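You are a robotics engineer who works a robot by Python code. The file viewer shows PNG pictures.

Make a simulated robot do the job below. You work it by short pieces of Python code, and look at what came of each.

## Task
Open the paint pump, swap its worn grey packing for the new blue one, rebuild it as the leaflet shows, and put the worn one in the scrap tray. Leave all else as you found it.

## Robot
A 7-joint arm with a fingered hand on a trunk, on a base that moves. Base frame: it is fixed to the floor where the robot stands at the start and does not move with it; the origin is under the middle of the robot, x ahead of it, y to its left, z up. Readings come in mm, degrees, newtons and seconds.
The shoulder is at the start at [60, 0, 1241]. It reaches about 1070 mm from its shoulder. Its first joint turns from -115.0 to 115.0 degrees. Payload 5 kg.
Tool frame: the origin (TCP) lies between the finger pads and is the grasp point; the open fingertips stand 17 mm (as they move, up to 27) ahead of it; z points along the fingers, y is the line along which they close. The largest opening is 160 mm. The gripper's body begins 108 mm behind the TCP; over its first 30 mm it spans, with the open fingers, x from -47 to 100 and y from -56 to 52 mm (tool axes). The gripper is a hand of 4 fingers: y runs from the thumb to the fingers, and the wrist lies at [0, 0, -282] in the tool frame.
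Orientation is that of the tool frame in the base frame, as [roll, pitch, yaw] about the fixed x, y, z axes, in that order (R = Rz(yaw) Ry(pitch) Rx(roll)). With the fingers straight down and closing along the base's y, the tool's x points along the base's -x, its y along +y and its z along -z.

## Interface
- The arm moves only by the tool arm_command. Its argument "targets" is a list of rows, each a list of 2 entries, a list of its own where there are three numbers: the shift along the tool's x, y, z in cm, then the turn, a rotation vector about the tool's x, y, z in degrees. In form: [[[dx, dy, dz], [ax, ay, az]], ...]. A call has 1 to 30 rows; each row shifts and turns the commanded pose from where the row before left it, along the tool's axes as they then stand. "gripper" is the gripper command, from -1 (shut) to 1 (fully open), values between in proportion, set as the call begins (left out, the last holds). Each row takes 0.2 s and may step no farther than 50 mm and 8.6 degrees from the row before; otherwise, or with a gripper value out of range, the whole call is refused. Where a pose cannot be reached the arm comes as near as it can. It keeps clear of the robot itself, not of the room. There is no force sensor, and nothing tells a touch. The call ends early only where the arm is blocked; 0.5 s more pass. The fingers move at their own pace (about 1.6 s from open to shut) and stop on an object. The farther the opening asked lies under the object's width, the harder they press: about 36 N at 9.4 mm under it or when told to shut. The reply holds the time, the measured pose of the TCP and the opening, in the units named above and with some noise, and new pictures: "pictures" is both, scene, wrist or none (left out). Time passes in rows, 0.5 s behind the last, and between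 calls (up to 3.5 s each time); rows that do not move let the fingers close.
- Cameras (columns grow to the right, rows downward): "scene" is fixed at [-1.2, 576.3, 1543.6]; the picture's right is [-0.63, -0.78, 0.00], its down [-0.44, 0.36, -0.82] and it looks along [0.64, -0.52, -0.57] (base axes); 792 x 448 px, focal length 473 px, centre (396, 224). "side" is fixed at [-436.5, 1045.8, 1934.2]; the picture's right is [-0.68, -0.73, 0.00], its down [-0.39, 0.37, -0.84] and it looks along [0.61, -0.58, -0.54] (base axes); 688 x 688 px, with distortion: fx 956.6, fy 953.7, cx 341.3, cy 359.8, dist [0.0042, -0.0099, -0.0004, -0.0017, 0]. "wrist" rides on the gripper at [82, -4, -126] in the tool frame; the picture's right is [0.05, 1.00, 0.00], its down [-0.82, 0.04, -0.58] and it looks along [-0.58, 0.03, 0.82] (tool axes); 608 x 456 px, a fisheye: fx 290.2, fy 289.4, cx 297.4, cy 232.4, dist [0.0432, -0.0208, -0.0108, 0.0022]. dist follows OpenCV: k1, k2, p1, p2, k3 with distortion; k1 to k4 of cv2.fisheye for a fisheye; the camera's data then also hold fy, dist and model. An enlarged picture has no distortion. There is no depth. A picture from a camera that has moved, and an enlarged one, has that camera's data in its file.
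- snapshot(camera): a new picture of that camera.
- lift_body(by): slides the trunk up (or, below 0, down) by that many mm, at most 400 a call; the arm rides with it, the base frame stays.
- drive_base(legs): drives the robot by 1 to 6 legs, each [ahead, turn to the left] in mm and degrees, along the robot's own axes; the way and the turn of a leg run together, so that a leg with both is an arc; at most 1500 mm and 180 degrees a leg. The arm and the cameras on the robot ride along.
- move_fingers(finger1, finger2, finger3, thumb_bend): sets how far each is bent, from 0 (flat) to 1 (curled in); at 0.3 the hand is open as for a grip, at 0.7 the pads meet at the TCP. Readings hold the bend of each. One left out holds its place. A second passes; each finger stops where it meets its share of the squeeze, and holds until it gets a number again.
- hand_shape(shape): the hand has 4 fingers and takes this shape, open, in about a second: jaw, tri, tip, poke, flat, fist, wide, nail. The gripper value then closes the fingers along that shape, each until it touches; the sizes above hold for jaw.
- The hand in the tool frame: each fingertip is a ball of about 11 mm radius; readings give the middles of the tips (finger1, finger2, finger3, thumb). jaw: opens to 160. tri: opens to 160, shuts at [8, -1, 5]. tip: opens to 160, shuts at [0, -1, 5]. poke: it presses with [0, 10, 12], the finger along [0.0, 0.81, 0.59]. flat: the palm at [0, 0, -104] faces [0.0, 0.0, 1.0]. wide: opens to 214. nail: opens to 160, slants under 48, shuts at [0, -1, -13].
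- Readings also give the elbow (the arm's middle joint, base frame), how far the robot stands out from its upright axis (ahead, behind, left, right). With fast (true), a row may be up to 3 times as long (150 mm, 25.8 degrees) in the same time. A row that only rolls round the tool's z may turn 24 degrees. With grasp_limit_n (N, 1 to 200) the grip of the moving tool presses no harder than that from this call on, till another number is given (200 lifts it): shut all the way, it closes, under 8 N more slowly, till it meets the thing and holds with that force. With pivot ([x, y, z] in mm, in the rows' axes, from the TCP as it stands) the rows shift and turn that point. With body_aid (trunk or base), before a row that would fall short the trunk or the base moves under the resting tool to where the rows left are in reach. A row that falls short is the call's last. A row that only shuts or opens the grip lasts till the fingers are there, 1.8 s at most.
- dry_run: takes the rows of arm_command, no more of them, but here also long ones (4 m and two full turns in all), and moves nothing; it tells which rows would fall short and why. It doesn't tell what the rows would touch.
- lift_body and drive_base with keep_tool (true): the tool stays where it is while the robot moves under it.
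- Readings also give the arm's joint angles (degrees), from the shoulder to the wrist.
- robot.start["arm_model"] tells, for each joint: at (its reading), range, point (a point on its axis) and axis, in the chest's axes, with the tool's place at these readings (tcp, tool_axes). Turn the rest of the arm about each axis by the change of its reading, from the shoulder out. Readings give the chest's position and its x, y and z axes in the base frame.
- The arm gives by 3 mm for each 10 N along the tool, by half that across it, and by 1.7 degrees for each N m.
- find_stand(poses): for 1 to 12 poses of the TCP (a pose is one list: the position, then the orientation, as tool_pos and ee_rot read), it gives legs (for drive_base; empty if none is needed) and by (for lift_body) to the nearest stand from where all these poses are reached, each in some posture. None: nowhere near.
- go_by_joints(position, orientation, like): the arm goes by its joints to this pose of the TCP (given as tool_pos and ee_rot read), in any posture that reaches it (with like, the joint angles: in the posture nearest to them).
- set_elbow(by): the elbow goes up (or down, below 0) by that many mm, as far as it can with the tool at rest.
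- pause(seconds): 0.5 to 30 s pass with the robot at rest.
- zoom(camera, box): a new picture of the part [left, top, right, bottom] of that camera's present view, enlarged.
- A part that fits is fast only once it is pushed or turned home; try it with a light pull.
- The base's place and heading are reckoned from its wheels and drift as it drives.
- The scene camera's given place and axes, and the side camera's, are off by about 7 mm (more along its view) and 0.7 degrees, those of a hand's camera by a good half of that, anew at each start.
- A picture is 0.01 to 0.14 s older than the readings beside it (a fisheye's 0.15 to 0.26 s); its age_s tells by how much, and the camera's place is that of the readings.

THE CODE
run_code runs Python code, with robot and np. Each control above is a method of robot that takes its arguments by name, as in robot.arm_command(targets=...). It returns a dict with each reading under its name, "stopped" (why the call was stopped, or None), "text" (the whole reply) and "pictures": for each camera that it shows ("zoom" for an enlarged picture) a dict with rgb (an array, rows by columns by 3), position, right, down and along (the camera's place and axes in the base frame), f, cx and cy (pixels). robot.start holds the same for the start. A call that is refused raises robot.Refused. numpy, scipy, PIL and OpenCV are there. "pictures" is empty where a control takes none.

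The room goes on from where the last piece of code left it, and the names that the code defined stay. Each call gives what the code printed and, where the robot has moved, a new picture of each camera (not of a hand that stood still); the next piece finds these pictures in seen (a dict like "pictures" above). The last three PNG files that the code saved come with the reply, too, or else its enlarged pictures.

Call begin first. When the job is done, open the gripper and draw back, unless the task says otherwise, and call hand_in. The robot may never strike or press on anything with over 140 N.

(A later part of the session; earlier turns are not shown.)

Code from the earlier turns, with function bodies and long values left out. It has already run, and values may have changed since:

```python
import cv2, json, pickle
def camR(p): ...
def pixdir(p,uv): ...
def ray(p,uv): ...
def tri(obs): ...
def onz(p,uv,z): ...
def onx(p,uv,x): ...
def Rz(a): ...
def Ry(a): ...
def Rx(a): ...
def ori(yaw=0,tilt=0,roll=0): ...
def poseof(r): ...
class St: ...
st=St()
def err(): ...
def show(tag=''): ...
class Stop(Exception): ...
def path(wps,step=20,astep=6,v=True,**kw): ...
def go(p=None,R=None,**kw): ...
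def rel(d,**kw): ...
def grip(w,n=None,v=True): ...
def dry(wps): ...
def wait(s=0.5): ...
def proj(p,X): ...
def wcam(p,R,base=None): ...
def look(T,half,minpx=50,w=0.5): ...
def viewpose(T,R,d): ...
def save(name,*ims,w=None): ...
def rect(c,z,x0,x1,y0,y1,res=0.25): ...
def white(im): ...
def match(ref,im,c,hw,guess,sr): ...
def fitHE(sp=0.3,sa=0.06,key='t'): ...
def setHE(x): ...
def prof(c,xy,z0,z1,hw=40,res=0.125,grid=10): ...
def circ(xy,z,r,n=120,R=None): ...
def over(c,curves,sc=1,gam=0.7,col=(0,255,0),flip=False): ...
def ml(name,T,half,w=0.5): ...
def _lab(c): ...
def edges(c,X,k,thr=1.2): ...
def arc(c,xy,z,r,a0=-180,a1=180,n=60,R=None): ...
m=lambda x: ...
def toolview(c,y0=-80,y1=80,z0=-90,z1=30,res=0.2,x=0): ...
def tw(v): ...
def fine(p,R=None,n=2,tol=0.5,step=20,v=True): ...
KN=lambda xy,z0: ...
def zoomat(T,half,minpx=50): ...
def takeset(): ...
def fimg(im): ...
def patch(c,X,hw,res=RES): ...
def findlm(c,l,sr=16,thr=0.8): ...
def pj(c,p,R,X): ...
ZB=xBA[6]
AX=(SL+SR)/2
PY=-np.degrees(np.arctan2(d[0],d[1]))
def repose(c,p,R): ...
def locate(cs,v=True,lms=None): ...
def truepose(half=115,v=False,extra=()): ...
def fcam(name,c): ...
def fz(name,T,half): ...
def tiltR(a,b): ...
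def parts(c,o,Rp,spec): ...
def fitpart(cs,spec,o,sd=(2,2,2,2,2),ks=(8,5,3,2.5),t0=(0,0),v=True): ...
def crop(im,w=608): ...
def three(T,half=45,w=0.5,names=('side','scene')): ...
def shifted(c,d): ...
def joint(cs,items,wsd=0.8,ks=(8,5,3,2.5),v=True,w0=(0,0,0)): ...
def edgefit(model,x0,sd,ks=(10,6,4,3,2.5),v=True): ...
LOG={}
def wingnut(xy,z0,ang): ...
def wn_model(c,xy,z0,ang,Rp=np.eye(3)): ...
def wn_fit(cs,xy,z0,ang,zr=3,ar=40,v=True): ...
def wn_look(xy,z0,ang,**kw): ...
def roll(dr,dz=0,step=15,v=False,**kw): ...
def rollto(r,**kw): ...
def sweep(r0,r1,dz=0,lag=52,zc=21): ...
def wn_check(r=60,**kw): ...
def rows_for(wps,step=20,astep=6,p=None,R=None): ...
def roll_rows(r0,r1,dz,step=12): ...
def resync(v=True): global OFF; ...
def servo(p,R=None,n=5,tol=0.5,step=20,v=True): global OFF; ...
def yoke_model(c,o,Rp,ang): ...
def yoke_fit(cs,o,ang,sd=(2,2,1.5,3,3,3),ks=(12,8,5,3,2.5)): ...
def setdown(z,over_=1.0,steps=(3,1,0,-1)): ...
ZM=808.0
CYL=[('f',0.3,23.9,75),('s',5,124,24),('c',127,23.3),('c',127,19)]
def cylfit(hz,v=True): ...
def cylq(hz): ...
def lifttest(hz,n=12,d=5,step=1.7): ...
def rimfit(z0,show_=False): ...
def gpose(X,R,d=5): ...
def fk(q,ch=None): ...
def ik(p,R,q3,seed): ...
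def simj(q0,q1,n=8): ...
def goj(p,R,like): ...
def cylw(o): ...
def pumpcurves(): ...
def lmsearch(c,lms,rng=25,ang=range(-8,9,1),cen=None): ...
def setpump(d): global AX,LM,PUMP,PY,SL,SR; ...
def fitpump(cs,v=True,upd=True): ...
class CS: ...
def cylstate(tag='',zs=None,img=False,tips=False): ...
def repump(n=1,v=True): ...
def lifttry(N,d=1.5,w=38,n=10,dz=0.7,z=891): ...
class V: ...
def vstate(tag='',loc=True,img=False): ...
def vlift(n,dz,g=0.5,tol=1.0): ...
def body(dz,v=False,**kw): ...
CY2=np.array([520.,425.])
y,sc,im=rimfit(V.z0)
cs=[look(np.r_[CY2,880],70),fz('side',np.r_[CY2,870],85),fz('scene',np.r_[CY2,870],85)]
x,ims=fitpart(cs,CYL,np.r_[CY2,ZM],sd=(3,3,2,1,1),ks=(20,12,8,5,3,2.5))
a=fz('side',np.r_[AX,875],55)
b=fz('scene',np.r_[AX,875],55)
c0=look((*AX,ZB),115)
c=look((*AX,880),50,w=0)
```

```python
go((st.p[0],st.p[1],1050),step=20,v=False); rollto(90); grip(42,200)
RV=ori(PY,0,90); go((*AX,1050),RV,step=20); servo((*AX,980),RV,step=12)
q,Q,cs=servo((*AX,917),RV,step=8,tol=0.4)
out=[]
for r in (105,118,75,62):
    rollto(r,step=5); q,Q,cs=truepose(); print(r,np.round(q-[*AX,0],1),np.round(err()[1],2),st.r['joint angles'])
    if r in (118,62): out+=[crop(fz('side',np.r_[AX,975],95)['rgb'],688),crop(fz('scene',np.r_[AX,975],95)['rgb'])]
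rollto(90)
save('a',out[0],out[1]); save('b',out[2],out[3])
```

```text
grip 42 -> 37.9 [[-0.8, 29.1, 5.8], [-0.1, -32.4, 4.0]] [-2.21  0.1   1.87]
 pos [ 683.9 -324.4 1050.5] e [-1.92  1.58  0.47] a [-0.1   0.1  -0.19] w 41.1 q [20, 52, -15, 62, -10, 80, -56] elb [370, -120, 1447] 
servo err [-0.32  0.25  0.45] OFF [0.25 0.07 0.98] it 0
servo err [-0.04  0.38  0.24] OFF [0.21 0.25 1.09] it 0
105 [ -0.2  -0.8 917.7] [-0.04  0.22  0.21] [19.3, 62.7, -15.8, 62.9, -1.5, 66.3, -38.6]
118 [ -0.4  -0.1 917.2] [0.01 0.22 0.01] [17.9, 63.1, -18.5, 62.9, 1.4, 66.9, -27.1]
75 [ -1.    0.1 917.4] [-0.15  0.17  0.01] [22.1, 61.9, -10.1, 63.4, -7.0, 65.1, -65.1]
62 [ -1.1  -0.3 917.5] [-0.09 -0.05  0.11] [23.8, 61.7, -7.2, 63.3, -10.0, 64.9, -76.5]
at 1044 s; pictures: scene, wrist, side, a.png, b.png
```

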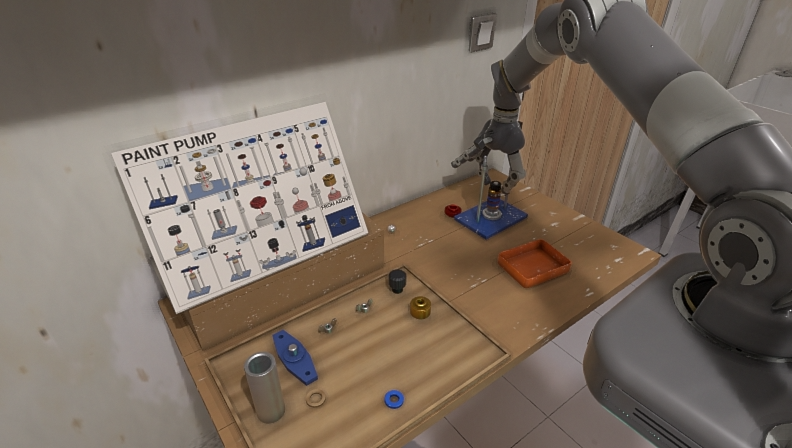

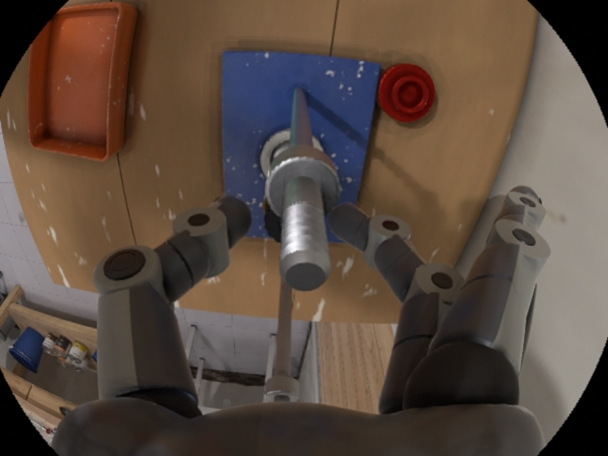

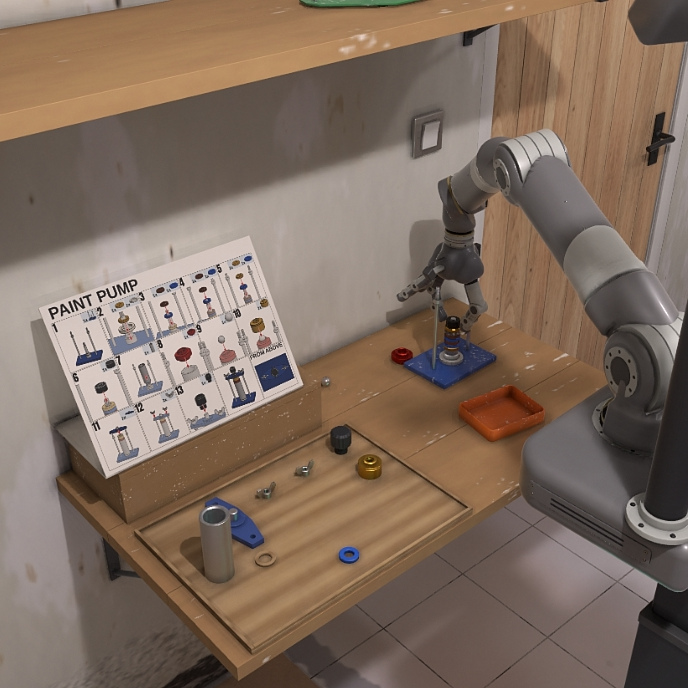

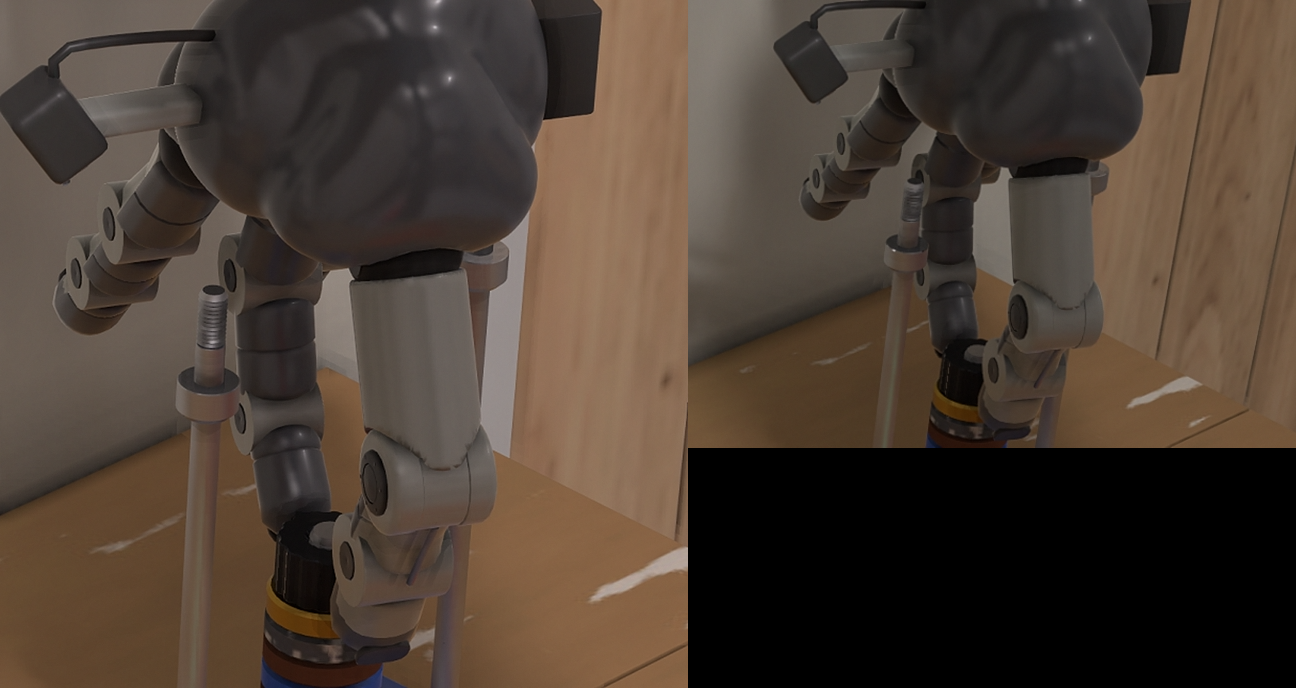

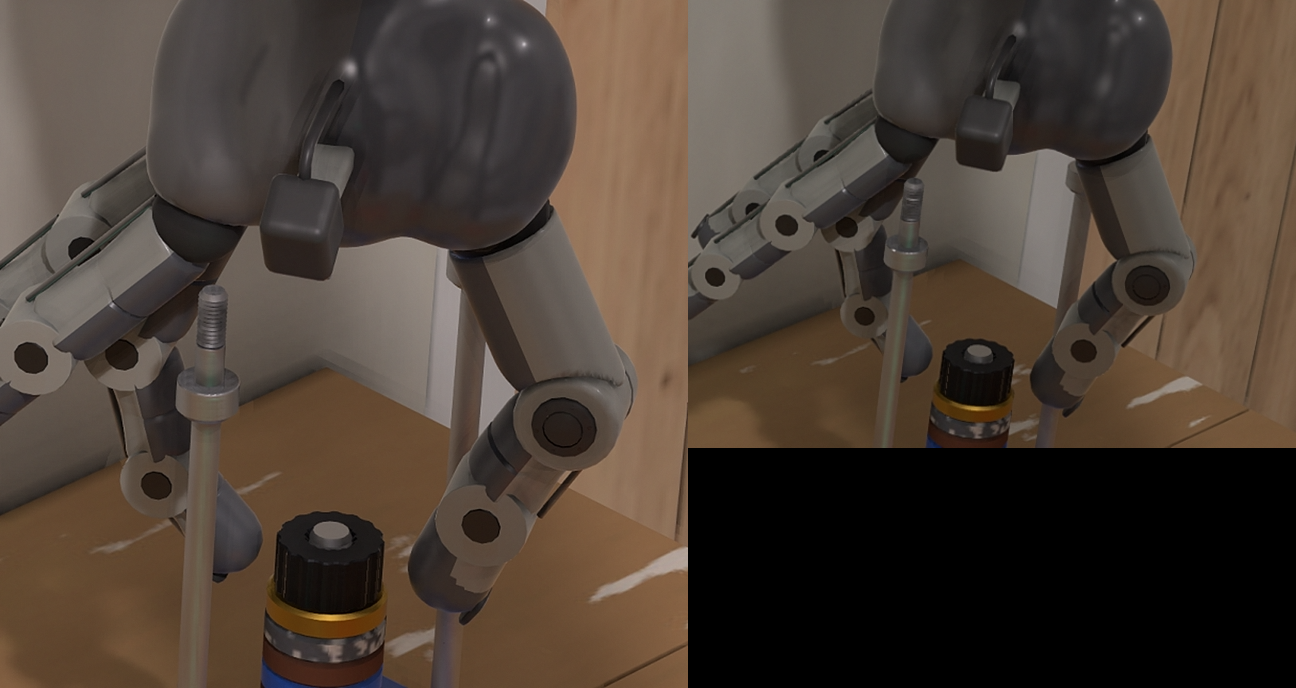

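```python
class NT: z=916.3; turn=0.
def nutz(v=False):
    cs=[fz('side',np.r_[AX,NT.z-5],30),fz('scene',np.r_[AX,NT.z-5],30)]
    m=lambda x:[(c,X) for c in cs for X in parts(c,np.r_[AX,x[0]],np.eye(3),[('b',0,14.6,55)])]
    z=edgefit(m,[NT.z],[2],ks=(12,8,5,4),v=v)[0]; NT.z=z
    return z,prof(cs[0],AX,885,935,hw=22,res=0.1)
def nuttop(z=None):
    z=NT.z if z is None else z
    c0=look((*AX,ZB),115); c=look((*AX,z),22,minpx=38,w=0); locate([c0,c],v=False)
    im=rect(c,z,AX[0]-20,AX[0]+20,AX[1]-20,AX[1]+20,0.08)[::-1,::-1]
    return (255*np.clip(im/255.*1.6,0,1)**0.6).astype(np.uint8),c
rollto(62); z0,p0=nutz(True); t0,_=nuttop()
rollto(118); rel((0.5,0,0),v=False); truepose(v=True)
grip(33,6,v=False); grip(10,6); grip(10,15); t1,c1=nuttop()
for r in (112,106,96):
    rollto(r,step=3); wait(0.5); print(r,np.round(err()[0],1),np.round(err()[1],2),st.r['width'],np.array(st.r['fingertips'])[[1,3]].tolist())
fitpump([look((*AX,ZB),115)],upd=False)
t2,c2=nuttop()
save('a',t0,t1,t2); save('b',c1,c2)
```

```text
fit [916.11] inl 66/70 med 0.44
locate n=17 true-read [ 0.36 -2.18 -0.18 -0.    0.01 -0.01] sd [0.11 0.1  0.13] res 0.07
grip 10 -> 22.3 [[-0.1, 19.8, 6.8], [-0.5, -22.7, 4.3]] [-0.26  2.1   2.07]
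grip 10 -> 21.4 [[0.0, 19.9, 5.9], [-0.8, -22.0, 4.0]] [-0.26  2.    1.97]
112 [-0.3  2.   2. ] [ 0.09 -0.04 -0.59] 21.4 [[-0.8, 19.9, 6.3], [0.4, -23.4, 3.6]]
106 [-1.8 -2.7  2. ] [-0.22 -0.04 -0.39] 21.0 [[-0.8, 19.9, 6.3], [0.4, -23.4, 3.6]]
96 [-1.3 -2.9  1.3] [-0.43 -0.25 -0.49] 20.8 [[-0.8, 19.9, 6.3], [0.7, -21.5, 3.3]]
pump [ 12.81 -29.16   1.8 ] n 13 res 0.05 tool dz [0.59]
at 1056 s; pictures: scene, wrist, side, a.png, b.png
```

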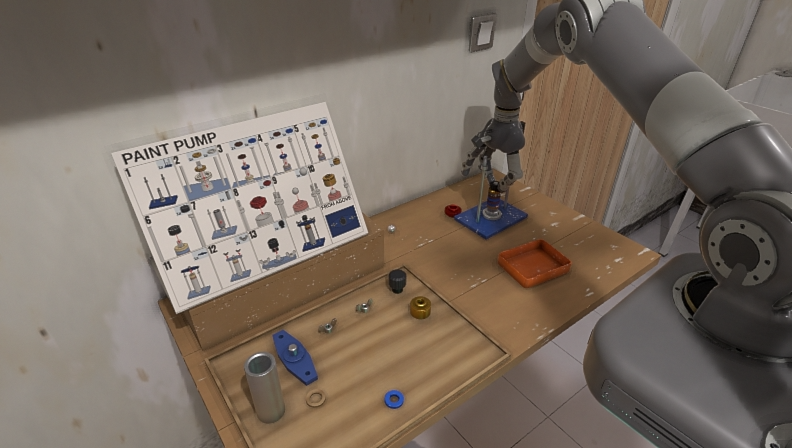

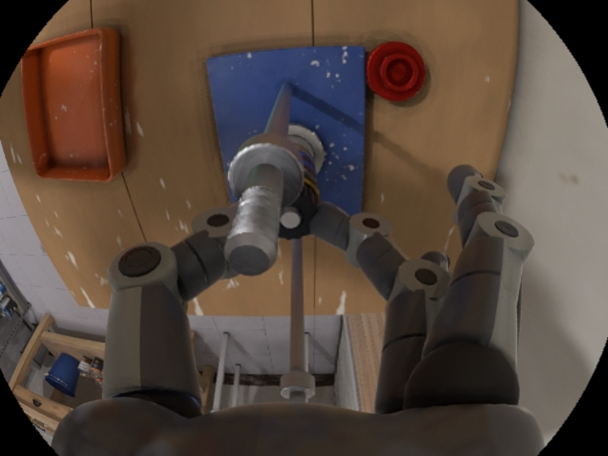

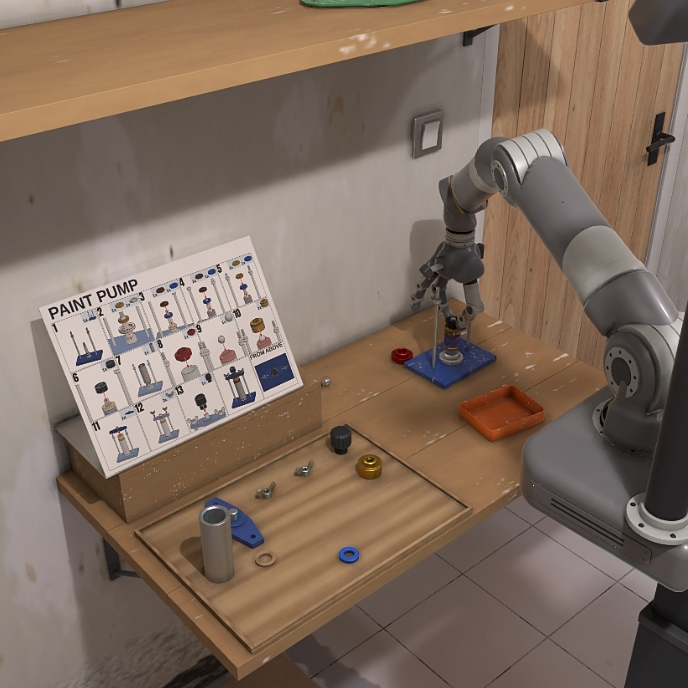

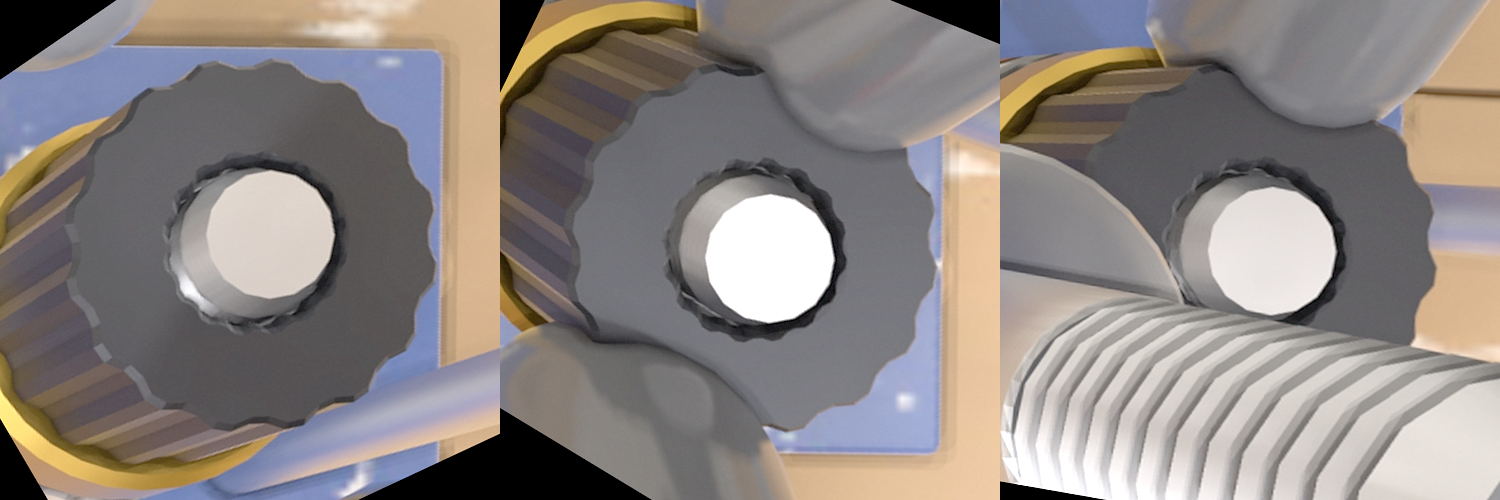

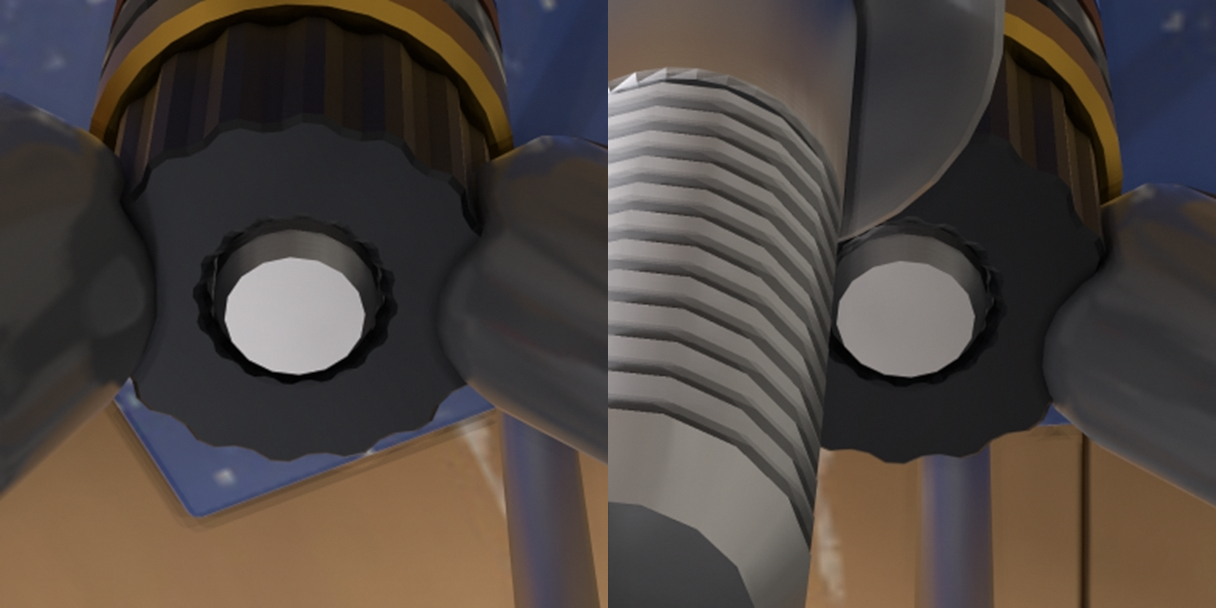

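```python
def lobephase(c,z):
    "phase of the 18 lobes (deg, base frame, CCW) from the far half of the outline"
    az=np.degrees(np.arctan2(*(c['position'][:2]-AX)[::-1]))
    th=np.radians(az+180+np.arange(-50,50,0.5)); rs=np.arange(13,16.5,0.05)
    X=np.stack([AX[0]+rs[None]*np.cos(th)[:,None],AX[1]+rs[None]*np.sin(th)[:,None],np.full((len(th),len(rs)),z)],-1)
    uv=proj(c,X.reshape(-1,3)).reshape(len(th),len(rs),2).astype(np.float32)
    im=cv2.remap(np.ascontiguousarray(c['rgb']),uv[...,0],uv[...,1],cv2.INTER_LINEAR).astype(float)
    g=np.abs(np.diff(cv2.GaussianBlur(im,(0,0),1.5),axis=1)).sum(2); r=rs[g.argmax(1)]
    r=r-np.polyval(np.polyfit(th-th.mean(),r,2),th-th.mean()); r=np.clip(r,-.5,.5)
    a=(r*np.exp(1j*18*th)).mean(); return np.degrees(np.angle(a))/18%20,abs(a)
def stroke(a,b,N=10,dz=0,op=35,v=True):
    rollto(a,step=15); grip(10,N,v=False); w0=st.r['width']
    roll(b-a,dz,step=7); e,an=err(); w1=st.r['width']
    grip(op,v=False); NT.turn+=a-b
    if v: print('stroke turn %.0f'%NT.turn,'w',w0,w1,'e',np.round(e,1),'lag %.1f'%an[2],end=' ')
rollto(62,step=6); grip(35); NT.turn=56
z,p=nutz(); t,c=nuttop(); print(z,lobephase(c,z)); ps=[p0,p]
for i in range(3):
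    stroke(118,62,N=10,dz=0.25); z,p=nutz(); t,c=nuttop(); print('z %.2f'%z,lobephase(c,z),np.round(c['tp']-[*AX,0],1))
save('a',p0,p,t)
```

```text
grip 35 -> 36.6 [[0.2, 27.8, 5.9], [0.2, -30.8, 4.3]] [-1.16 -0.2   1.57]
916.0948366884213 (np.float64(5.835677785234778), np.float64(0.09721068486060469))
stroke turn 112 w 23.8 23.0 e [-0.7  2.8  2. ] lag -0.3 z 916.11 (np.float64(5.954161911869139), np.float64(0.11811342682962814)) [  0.2   0.3 917.9]
stroke turn 168 w 25.0 25.1 e [ 0.8 -3.5  1.9] lag -0.1 z 916.10 (np.float64(6.022480342623901), np.float64(0.1130799251950697)) [  0.1  -0.4 918.2]
stroke turn 224 w 20.7 22.7 e [ 0.2 -1.6  0.8] lag 0.0 z 916.09 (np.float64(5.952497710894591), np.float64(0.10232631713681622)) [ -0.5  -0.3 918.2]
at 1079 s; pictures: scene, wrist, side, a.png
```

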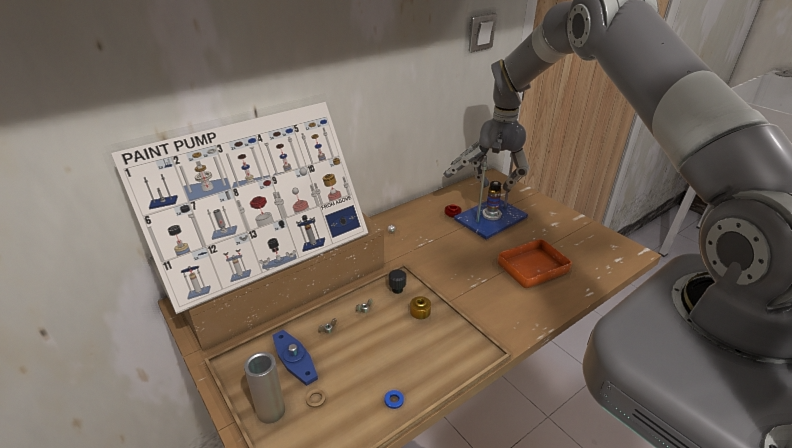

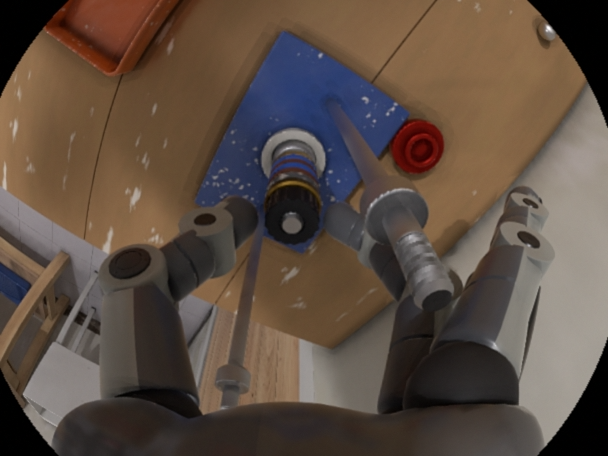

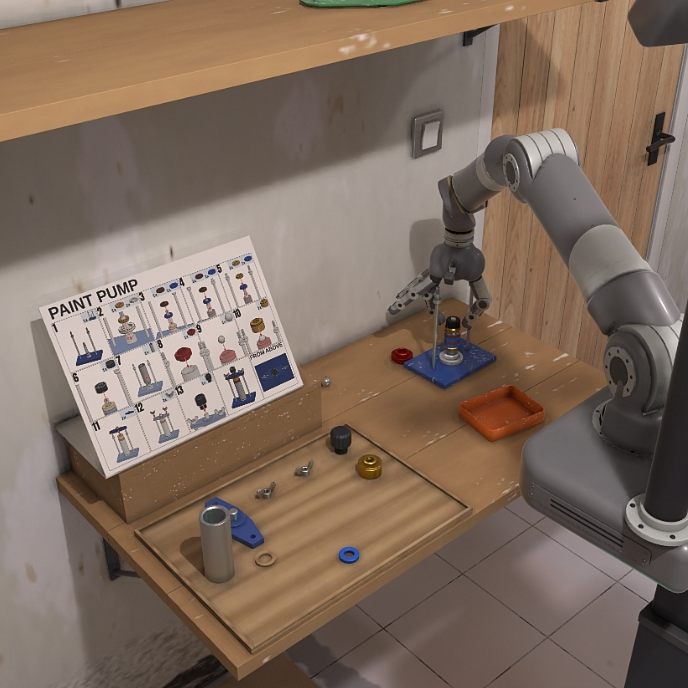

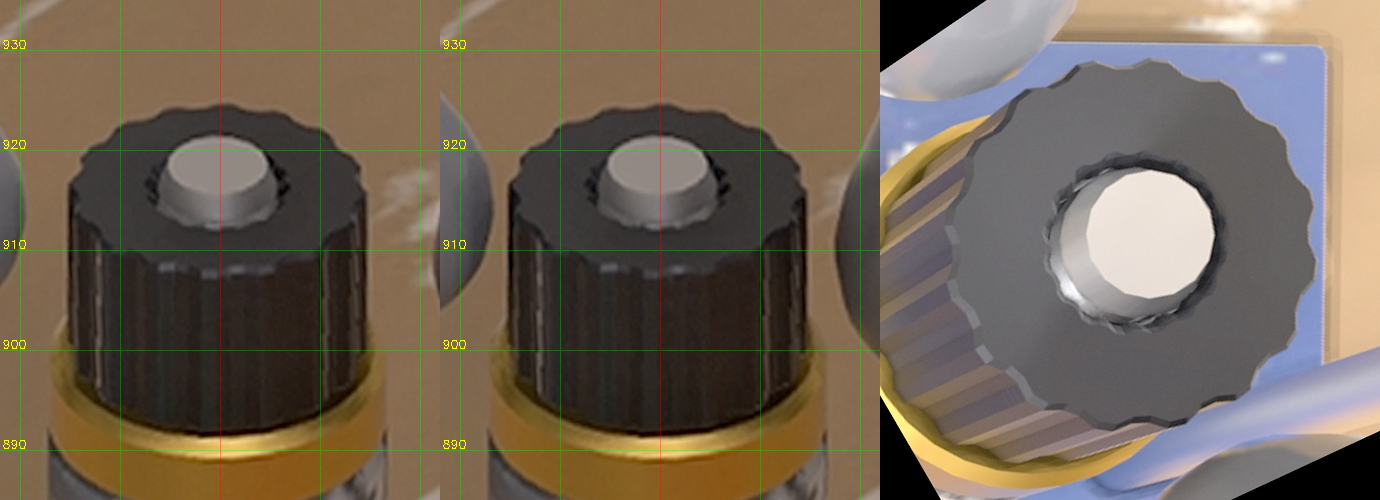

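```python
NT.turn=0
def nstate(tag=''):
    z,p=nutz(); t,c=nuttop(); ph=lobephase(c,z); print(tag,'z %.2f'%z,'phase %.1f (%.2f)'%ph,'hand',np.round(c['tp']-[*AX,0],1)); return p,t
rollto(118); servo((*AX,916.5),None,step=3,tol=0.4)
grip(10,30); wait(0.5); print(st.r['width'],np.array(st.r['fingertips'])[[1,3]].tolist())
for r in (113,108,103):
    rollto(r,step=5); print(r,np.round(err()[0],1),np.round(err()[1],2),st.r['width'],np.array(st.r['fingertips'])[[1,3]].tolist())
t1,c1=nuttop()
grip(36); rollto(62); p,t=nstate()
fitpump([look((*AX,ZB),115) for i in range(2)],upd=False)
save('a',p,t,c1)
```

```text
servo err [ 0.32 -0.1   0.02] OFF [0.05 0.45 1.44] it 5
grip 10 -> 23.5 [[0.4, 20.6, 6.3], [0.7, -23.9, 3.5]] [-0.96  1.68  1.67]
23.8 [[0.4, 20.6, 6.3], [0.1, -22.9, 3.1]]
113 [-1.5  1.9  1.4] [-0.03 -0.31 -0.89] 24.0 [[0.1, 22.3, 6.5], [0.1, -22.9, 3.1]]
108 [-1.5 -0.   1.4] [-0.13 -0.06 -0.69] 24.0 [[0.1, 22.3, 6.5], [0.7, -24.3, 4.5]]
103 [-1.9 -2.9  1.5] [-0.44 -0.1  -0.49] 23.5 [[1.1, 20.9, 5.7], [-0.1, -22.7, 3.7]]
grip 36 -> 36.0 [[-0.8, 27.9, 6.1], [0.3, -31.0, 3.9]] [-1.46 -0.52  0.67]
 z 916.10 phase 7.3 (0.11) hand [  0.2  -1.3 916.7]
pump [ 13.87 -30.13   1.74] n 68 res 0.04 tool dz [1.54 1.55]
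at 1093 s; pictures: scene, wrist, side, a.png
```

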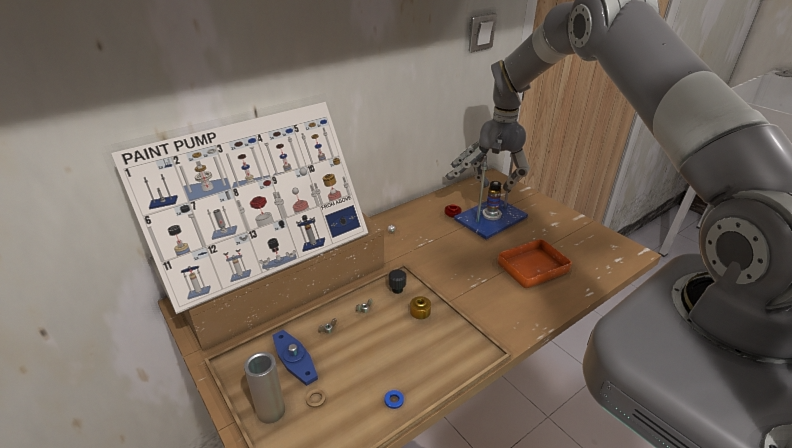

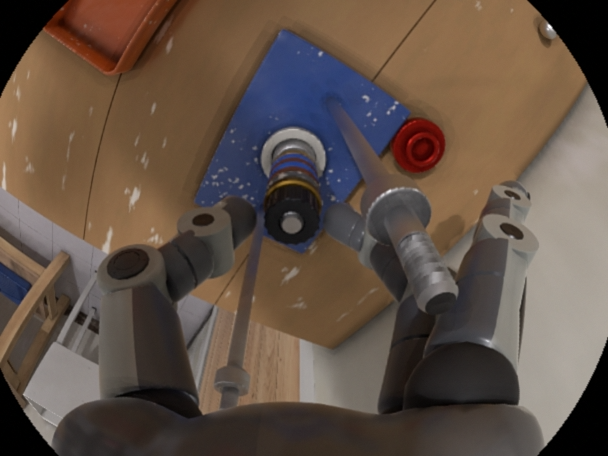

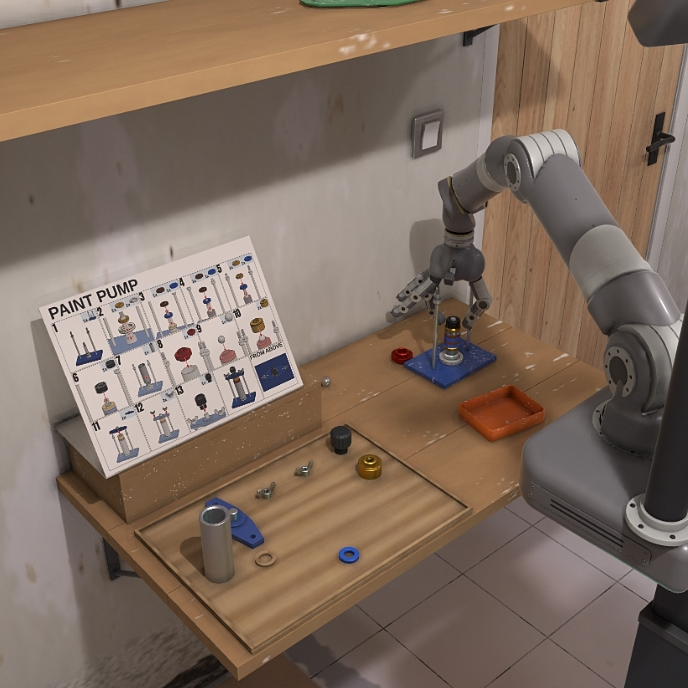

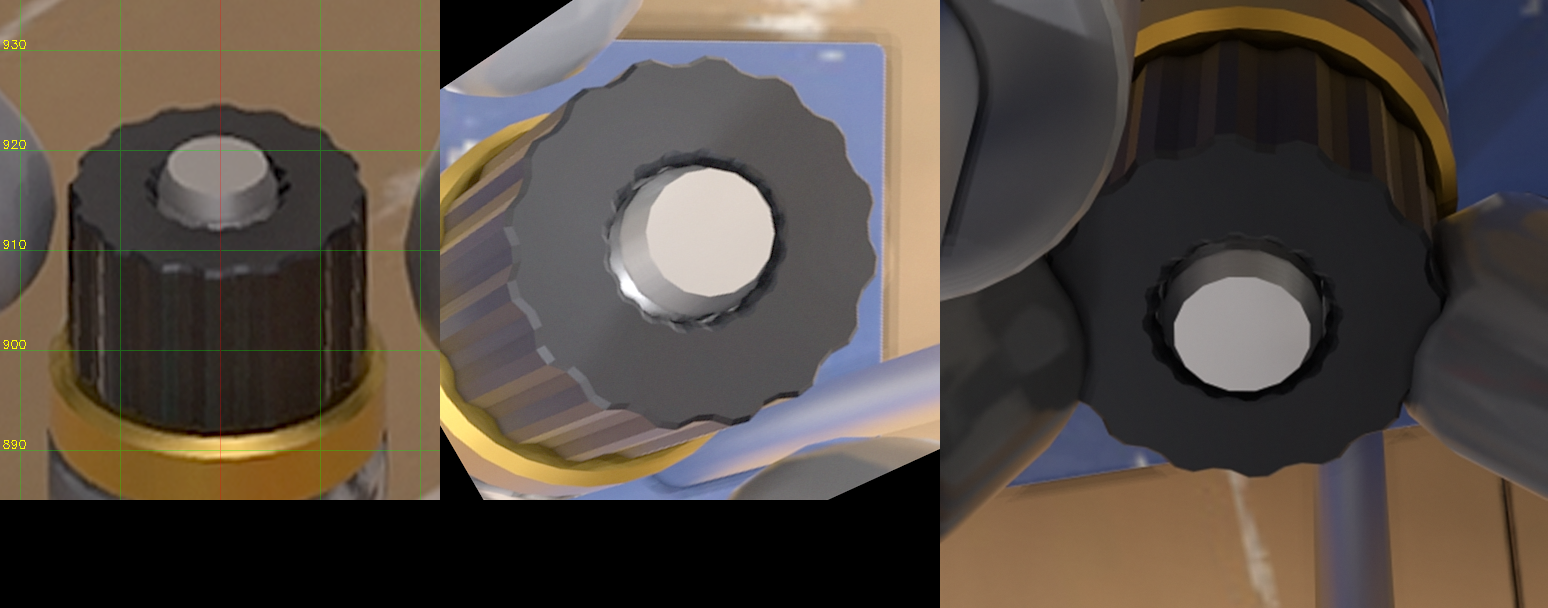

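```python
z=robot.zoom(camera='scene',box=[150,195,256,255])['pictures']['zoom']
z2=robot.zoom(camera='side',box=[75,350,155,430])['pictures']['zoom']
rollto(118); servo((*AX,916.0),None,step=3,tol=0.5)
base=[]
for r in (113,108,103,98):
    rollto(r,step=5); base.append(err()[1][2])
print('baseline',np.round(base,2))
rollto(118)
grip(0,200); wait(0.5); print(st.r['width'],np.array(st.r['fingertips'])[[1,3]].tolist())
for r in (115,112,108,103,98):
    rollto(r,step=5); print(r,np.round(err()[0],1),np.round(err()[1],2),st.r['width'],np.array(st.r['fingertips'])[[1,3]].tolist())
grip(36); rollto(62); p,t=nstate()
fitpump([look((*AX,ZB),115) for i in range(2)],upd=False)
save('a',z,z2)
```

```text
servo err [-0.23 -0.25  0.11] OFF [-0.04  0.33  1.51] it 0
baseline [ 0.01 -0.09  0.21  0.01]
grip 0 -> 25.5 [[0.0, 20.9, 4.5], [0.3, -22.8, 3.2]] [-1.24  1.69  0.87]
25.5 [[0.0, 20.9, 4.5], [0.2, -23.9, 3.3]]
115 [-1.1  1.7  1. ] [ 0.09  0.18 -0.69] 25.5 [[0.0, 20.9, 4.5], [0.2, -23.9, 3.3]]
112 [-1.2  1.6  1.2] [-0.14  0.17 -0.99] 25.6 [[-0.3, 22.4, 4.1], [0.2, -23.9, 3.3]]
108 [-1.5 -1.  -0. ] [-0.32  0.   -0.79] 25.6 [[-0.3, 22.4, 4.1], [0.2, -23.9, 3.3]]
103 [-2.5 -3.5  1. ] [-0.34 -0.12 -0.29] 25.1 [[-0.1, 20.8, 4.3], [0.2, -22.7, 3.4]]
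98 [-1.5 -5.2  1.6] [-0.3   0.05 -0.49] 24.8 [[-0.1, 20.8, 4.3], [-0.3, -22.4, 3.1]]
grip 36 -> 36.8 [[0.2, 28.9, 6.3], [0.3, -30.9, 4.0]] [-1.44  0.59  0.97]
 z 916.09 phase 8.0 (0.12) hand [ -1.1  -0.7 915.8]
pump [ 12.81 -28.79   1.8 ] n 66 res 0.05 tool dz [0.79 0.8 ]
at 1109 s; pictures: scene, wrist, side, a.png
```

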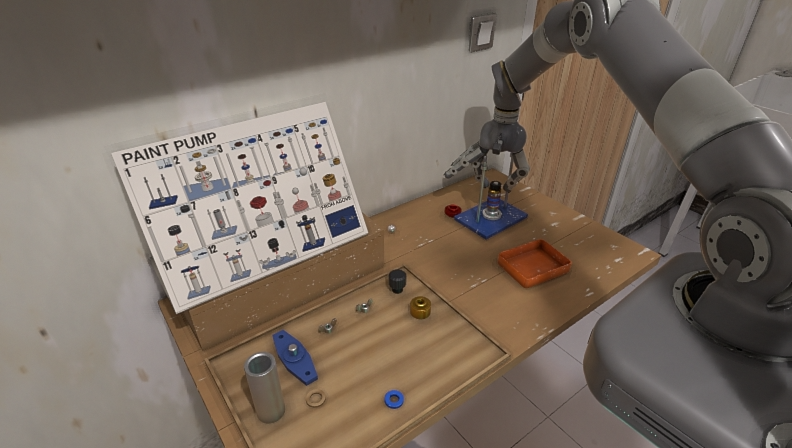

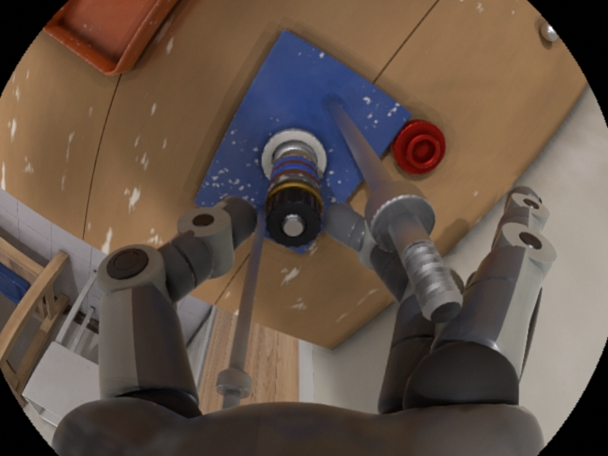

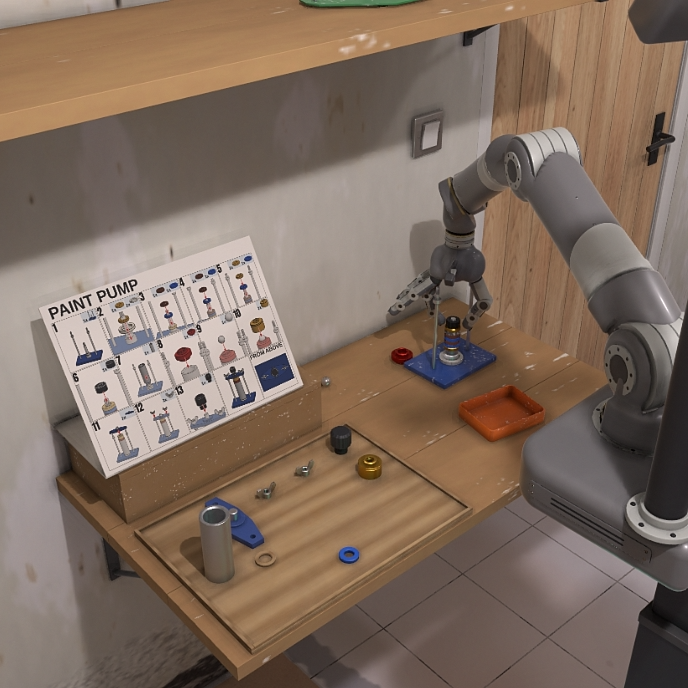

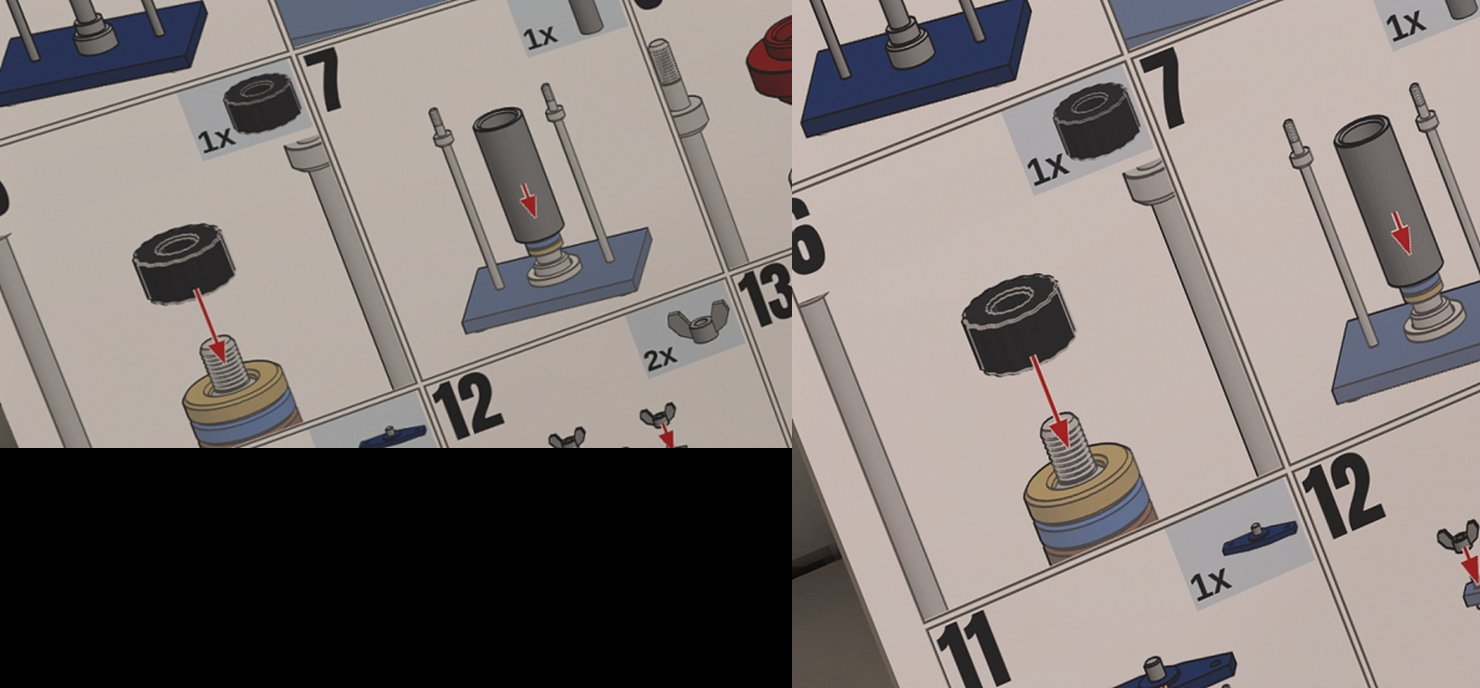

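```python
servo((*AX,916.0),None,step=3,tol=0.5)
grip(0,200); wait(0.5); print(st.r['width'],np.array(st.r['fingertips'])[[1,3]].tolist())
for r in (64,66,69,73):
    rollto(r,step=5); q,Q,cs=truepose(extra=[((*AX,916),22)]); print(r,np.round(q-[*AX,0],1),np.round(err()[1],2),st.r['width'],np.array(st.r['fingertips'])[[1,3]].tolist(),'phase %.1f (%.2f)'%lobephase(cs[1],916.1))
c1=cs[1]
grip(36); rollto(62); p,t=nstate()
save('a',p,t,c1)
```

```text
servo err [0.45 0.34 0.05] OFF [0.12 0.04 1.76] it 4
grip 0 -> 26.7 [[0.1, 20.9, 4.7], [-0.4, -24.3, 2.8]] [-0.39  1.06  1.17]
26.7 [[0.1, 20.9, 4.7], [-0.4, -24.3, 2.8]]
64 [  0.4   0.5 915.1] [ 0.09 -0.18  0.71] 26.7 [[0.1, 20.9, 4.7], [-0.4, -24.3, 2.8]] phase 7.6 (0.13)
66 [  0.4   0.3 915.2] [-0.    0.    0.91] 26.7 [[0.1, 20.9, 4.7], [-0.4, -24.3, 2.8]] phase 7.1 (0.15)
69 [  0.5   0.4 915.3] [ 0.04 -0.09  1.01] 26.7 [[0.3, 22.2, 5.6], [-0.4, -24.3, 2.8]] phase 6.7 (0.14)
73 [  0.1   1.6 915.4] [ 0.03 -0.1   0.41] 26.4 [[0.3, 22.2, 5.6], [-0.4, -24.3, 2.8]] phase 5.8 (0.14)
grip 36 -> 35.7 [[0.1, 28.5, 6.8], [0.2, -31.2, 4.2]] [-1.29  0.26  0.27]
 z 916.10 phase 5.8 (0.15) hand [ -0.3   0.4 915.6]
at 1124 s; pictures: scene, wrist, side, a.png
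```

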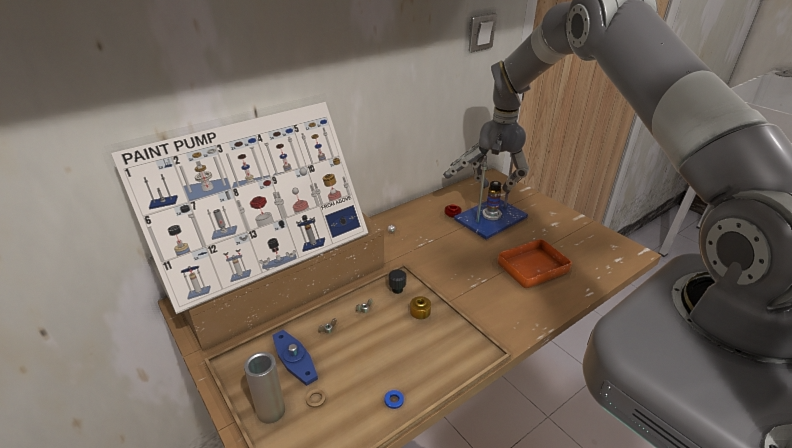

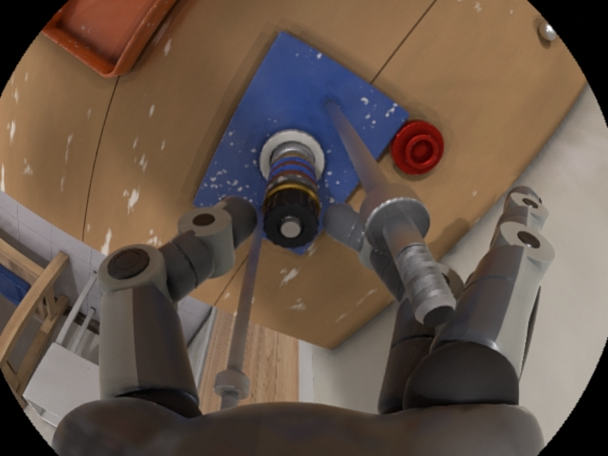

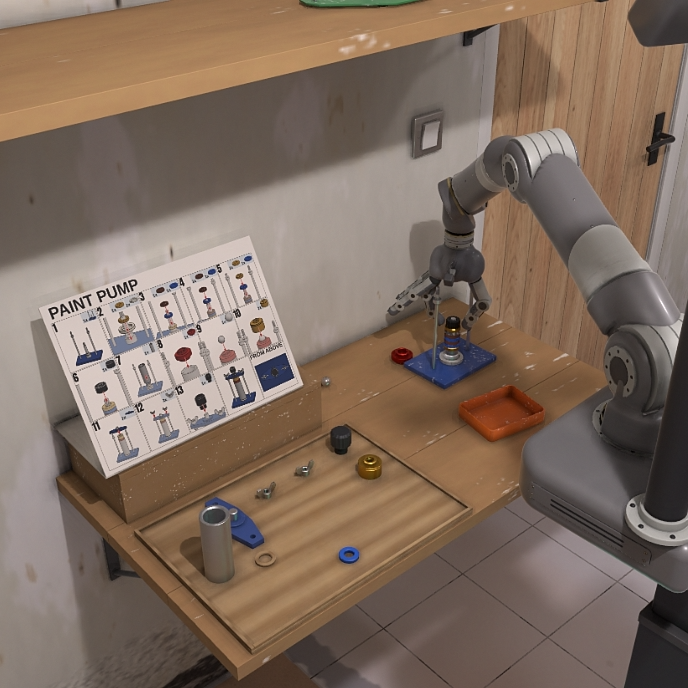

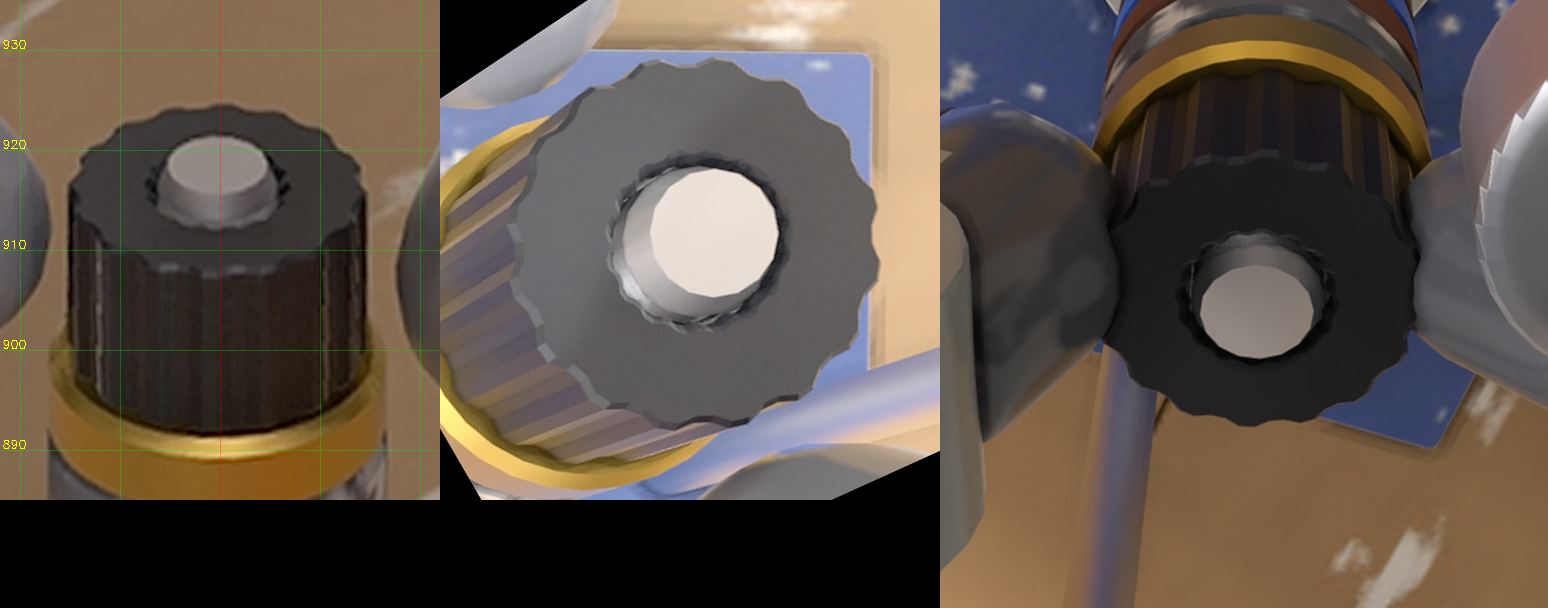

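```python
out=[]
for z in (915.3,918.5):
    servo((*AX,z),None,step=3,tol=0.5); grip(0,200); wait(0.5); print(st.r['width'],np.array(st.r['fingertips'])[[1,3]].tolist(),err())
    out.append(prof(fz('side',np.r_[AX,915],50),AX,875,955,hw=55,res=0.125))
    grip(36)
save('a',*out)
```

```text
servo err [0.31 0.38 0.01] OFF [-0.06  0.1   1.57] it 3
grip 0 -> 23.8 [[-0.4, 17.4, 3.7], [0.7, -20.9, 2.1]] [-0.9   0.61  2.77]
23.8 [[0.6, 19.2, 4.1], [-0.2, -19.7, 1.6]] (array([-1.8 , -0.49,  3.27]), array([ 0.05, -0.09,  0.21]))
grip 36 -> 36.7 [[-0.2, 28.9, 5.2], [-0.2, -30.6, 4.1]] [-2.1   0.91  1.17]
servo err [ 0.22 -0.45 -0.03] OFF [-0.23 -0.02  1.6 ] it 1
grip 0 -> 26.3 [[0.0, 21.0, 4.5], [-0.2, -23.8, 2.9]] [-1.05 -0.05 -0.23]
26.3 [[0.0, 21.0, 4.5], [-0.2, -23.8, 2.9]] (array([-1.05, -0.05, -0.23]), array([ 0.  , -0.22,  0.11]))
grip 36 -> 35.9 [[-0.1, 28.1, 6.1], [0.1, -29.3, 3.8]] [-0.85 -0.25 -0.23]
at 1138 s; pictures: scene, wrist, side, a.png
```

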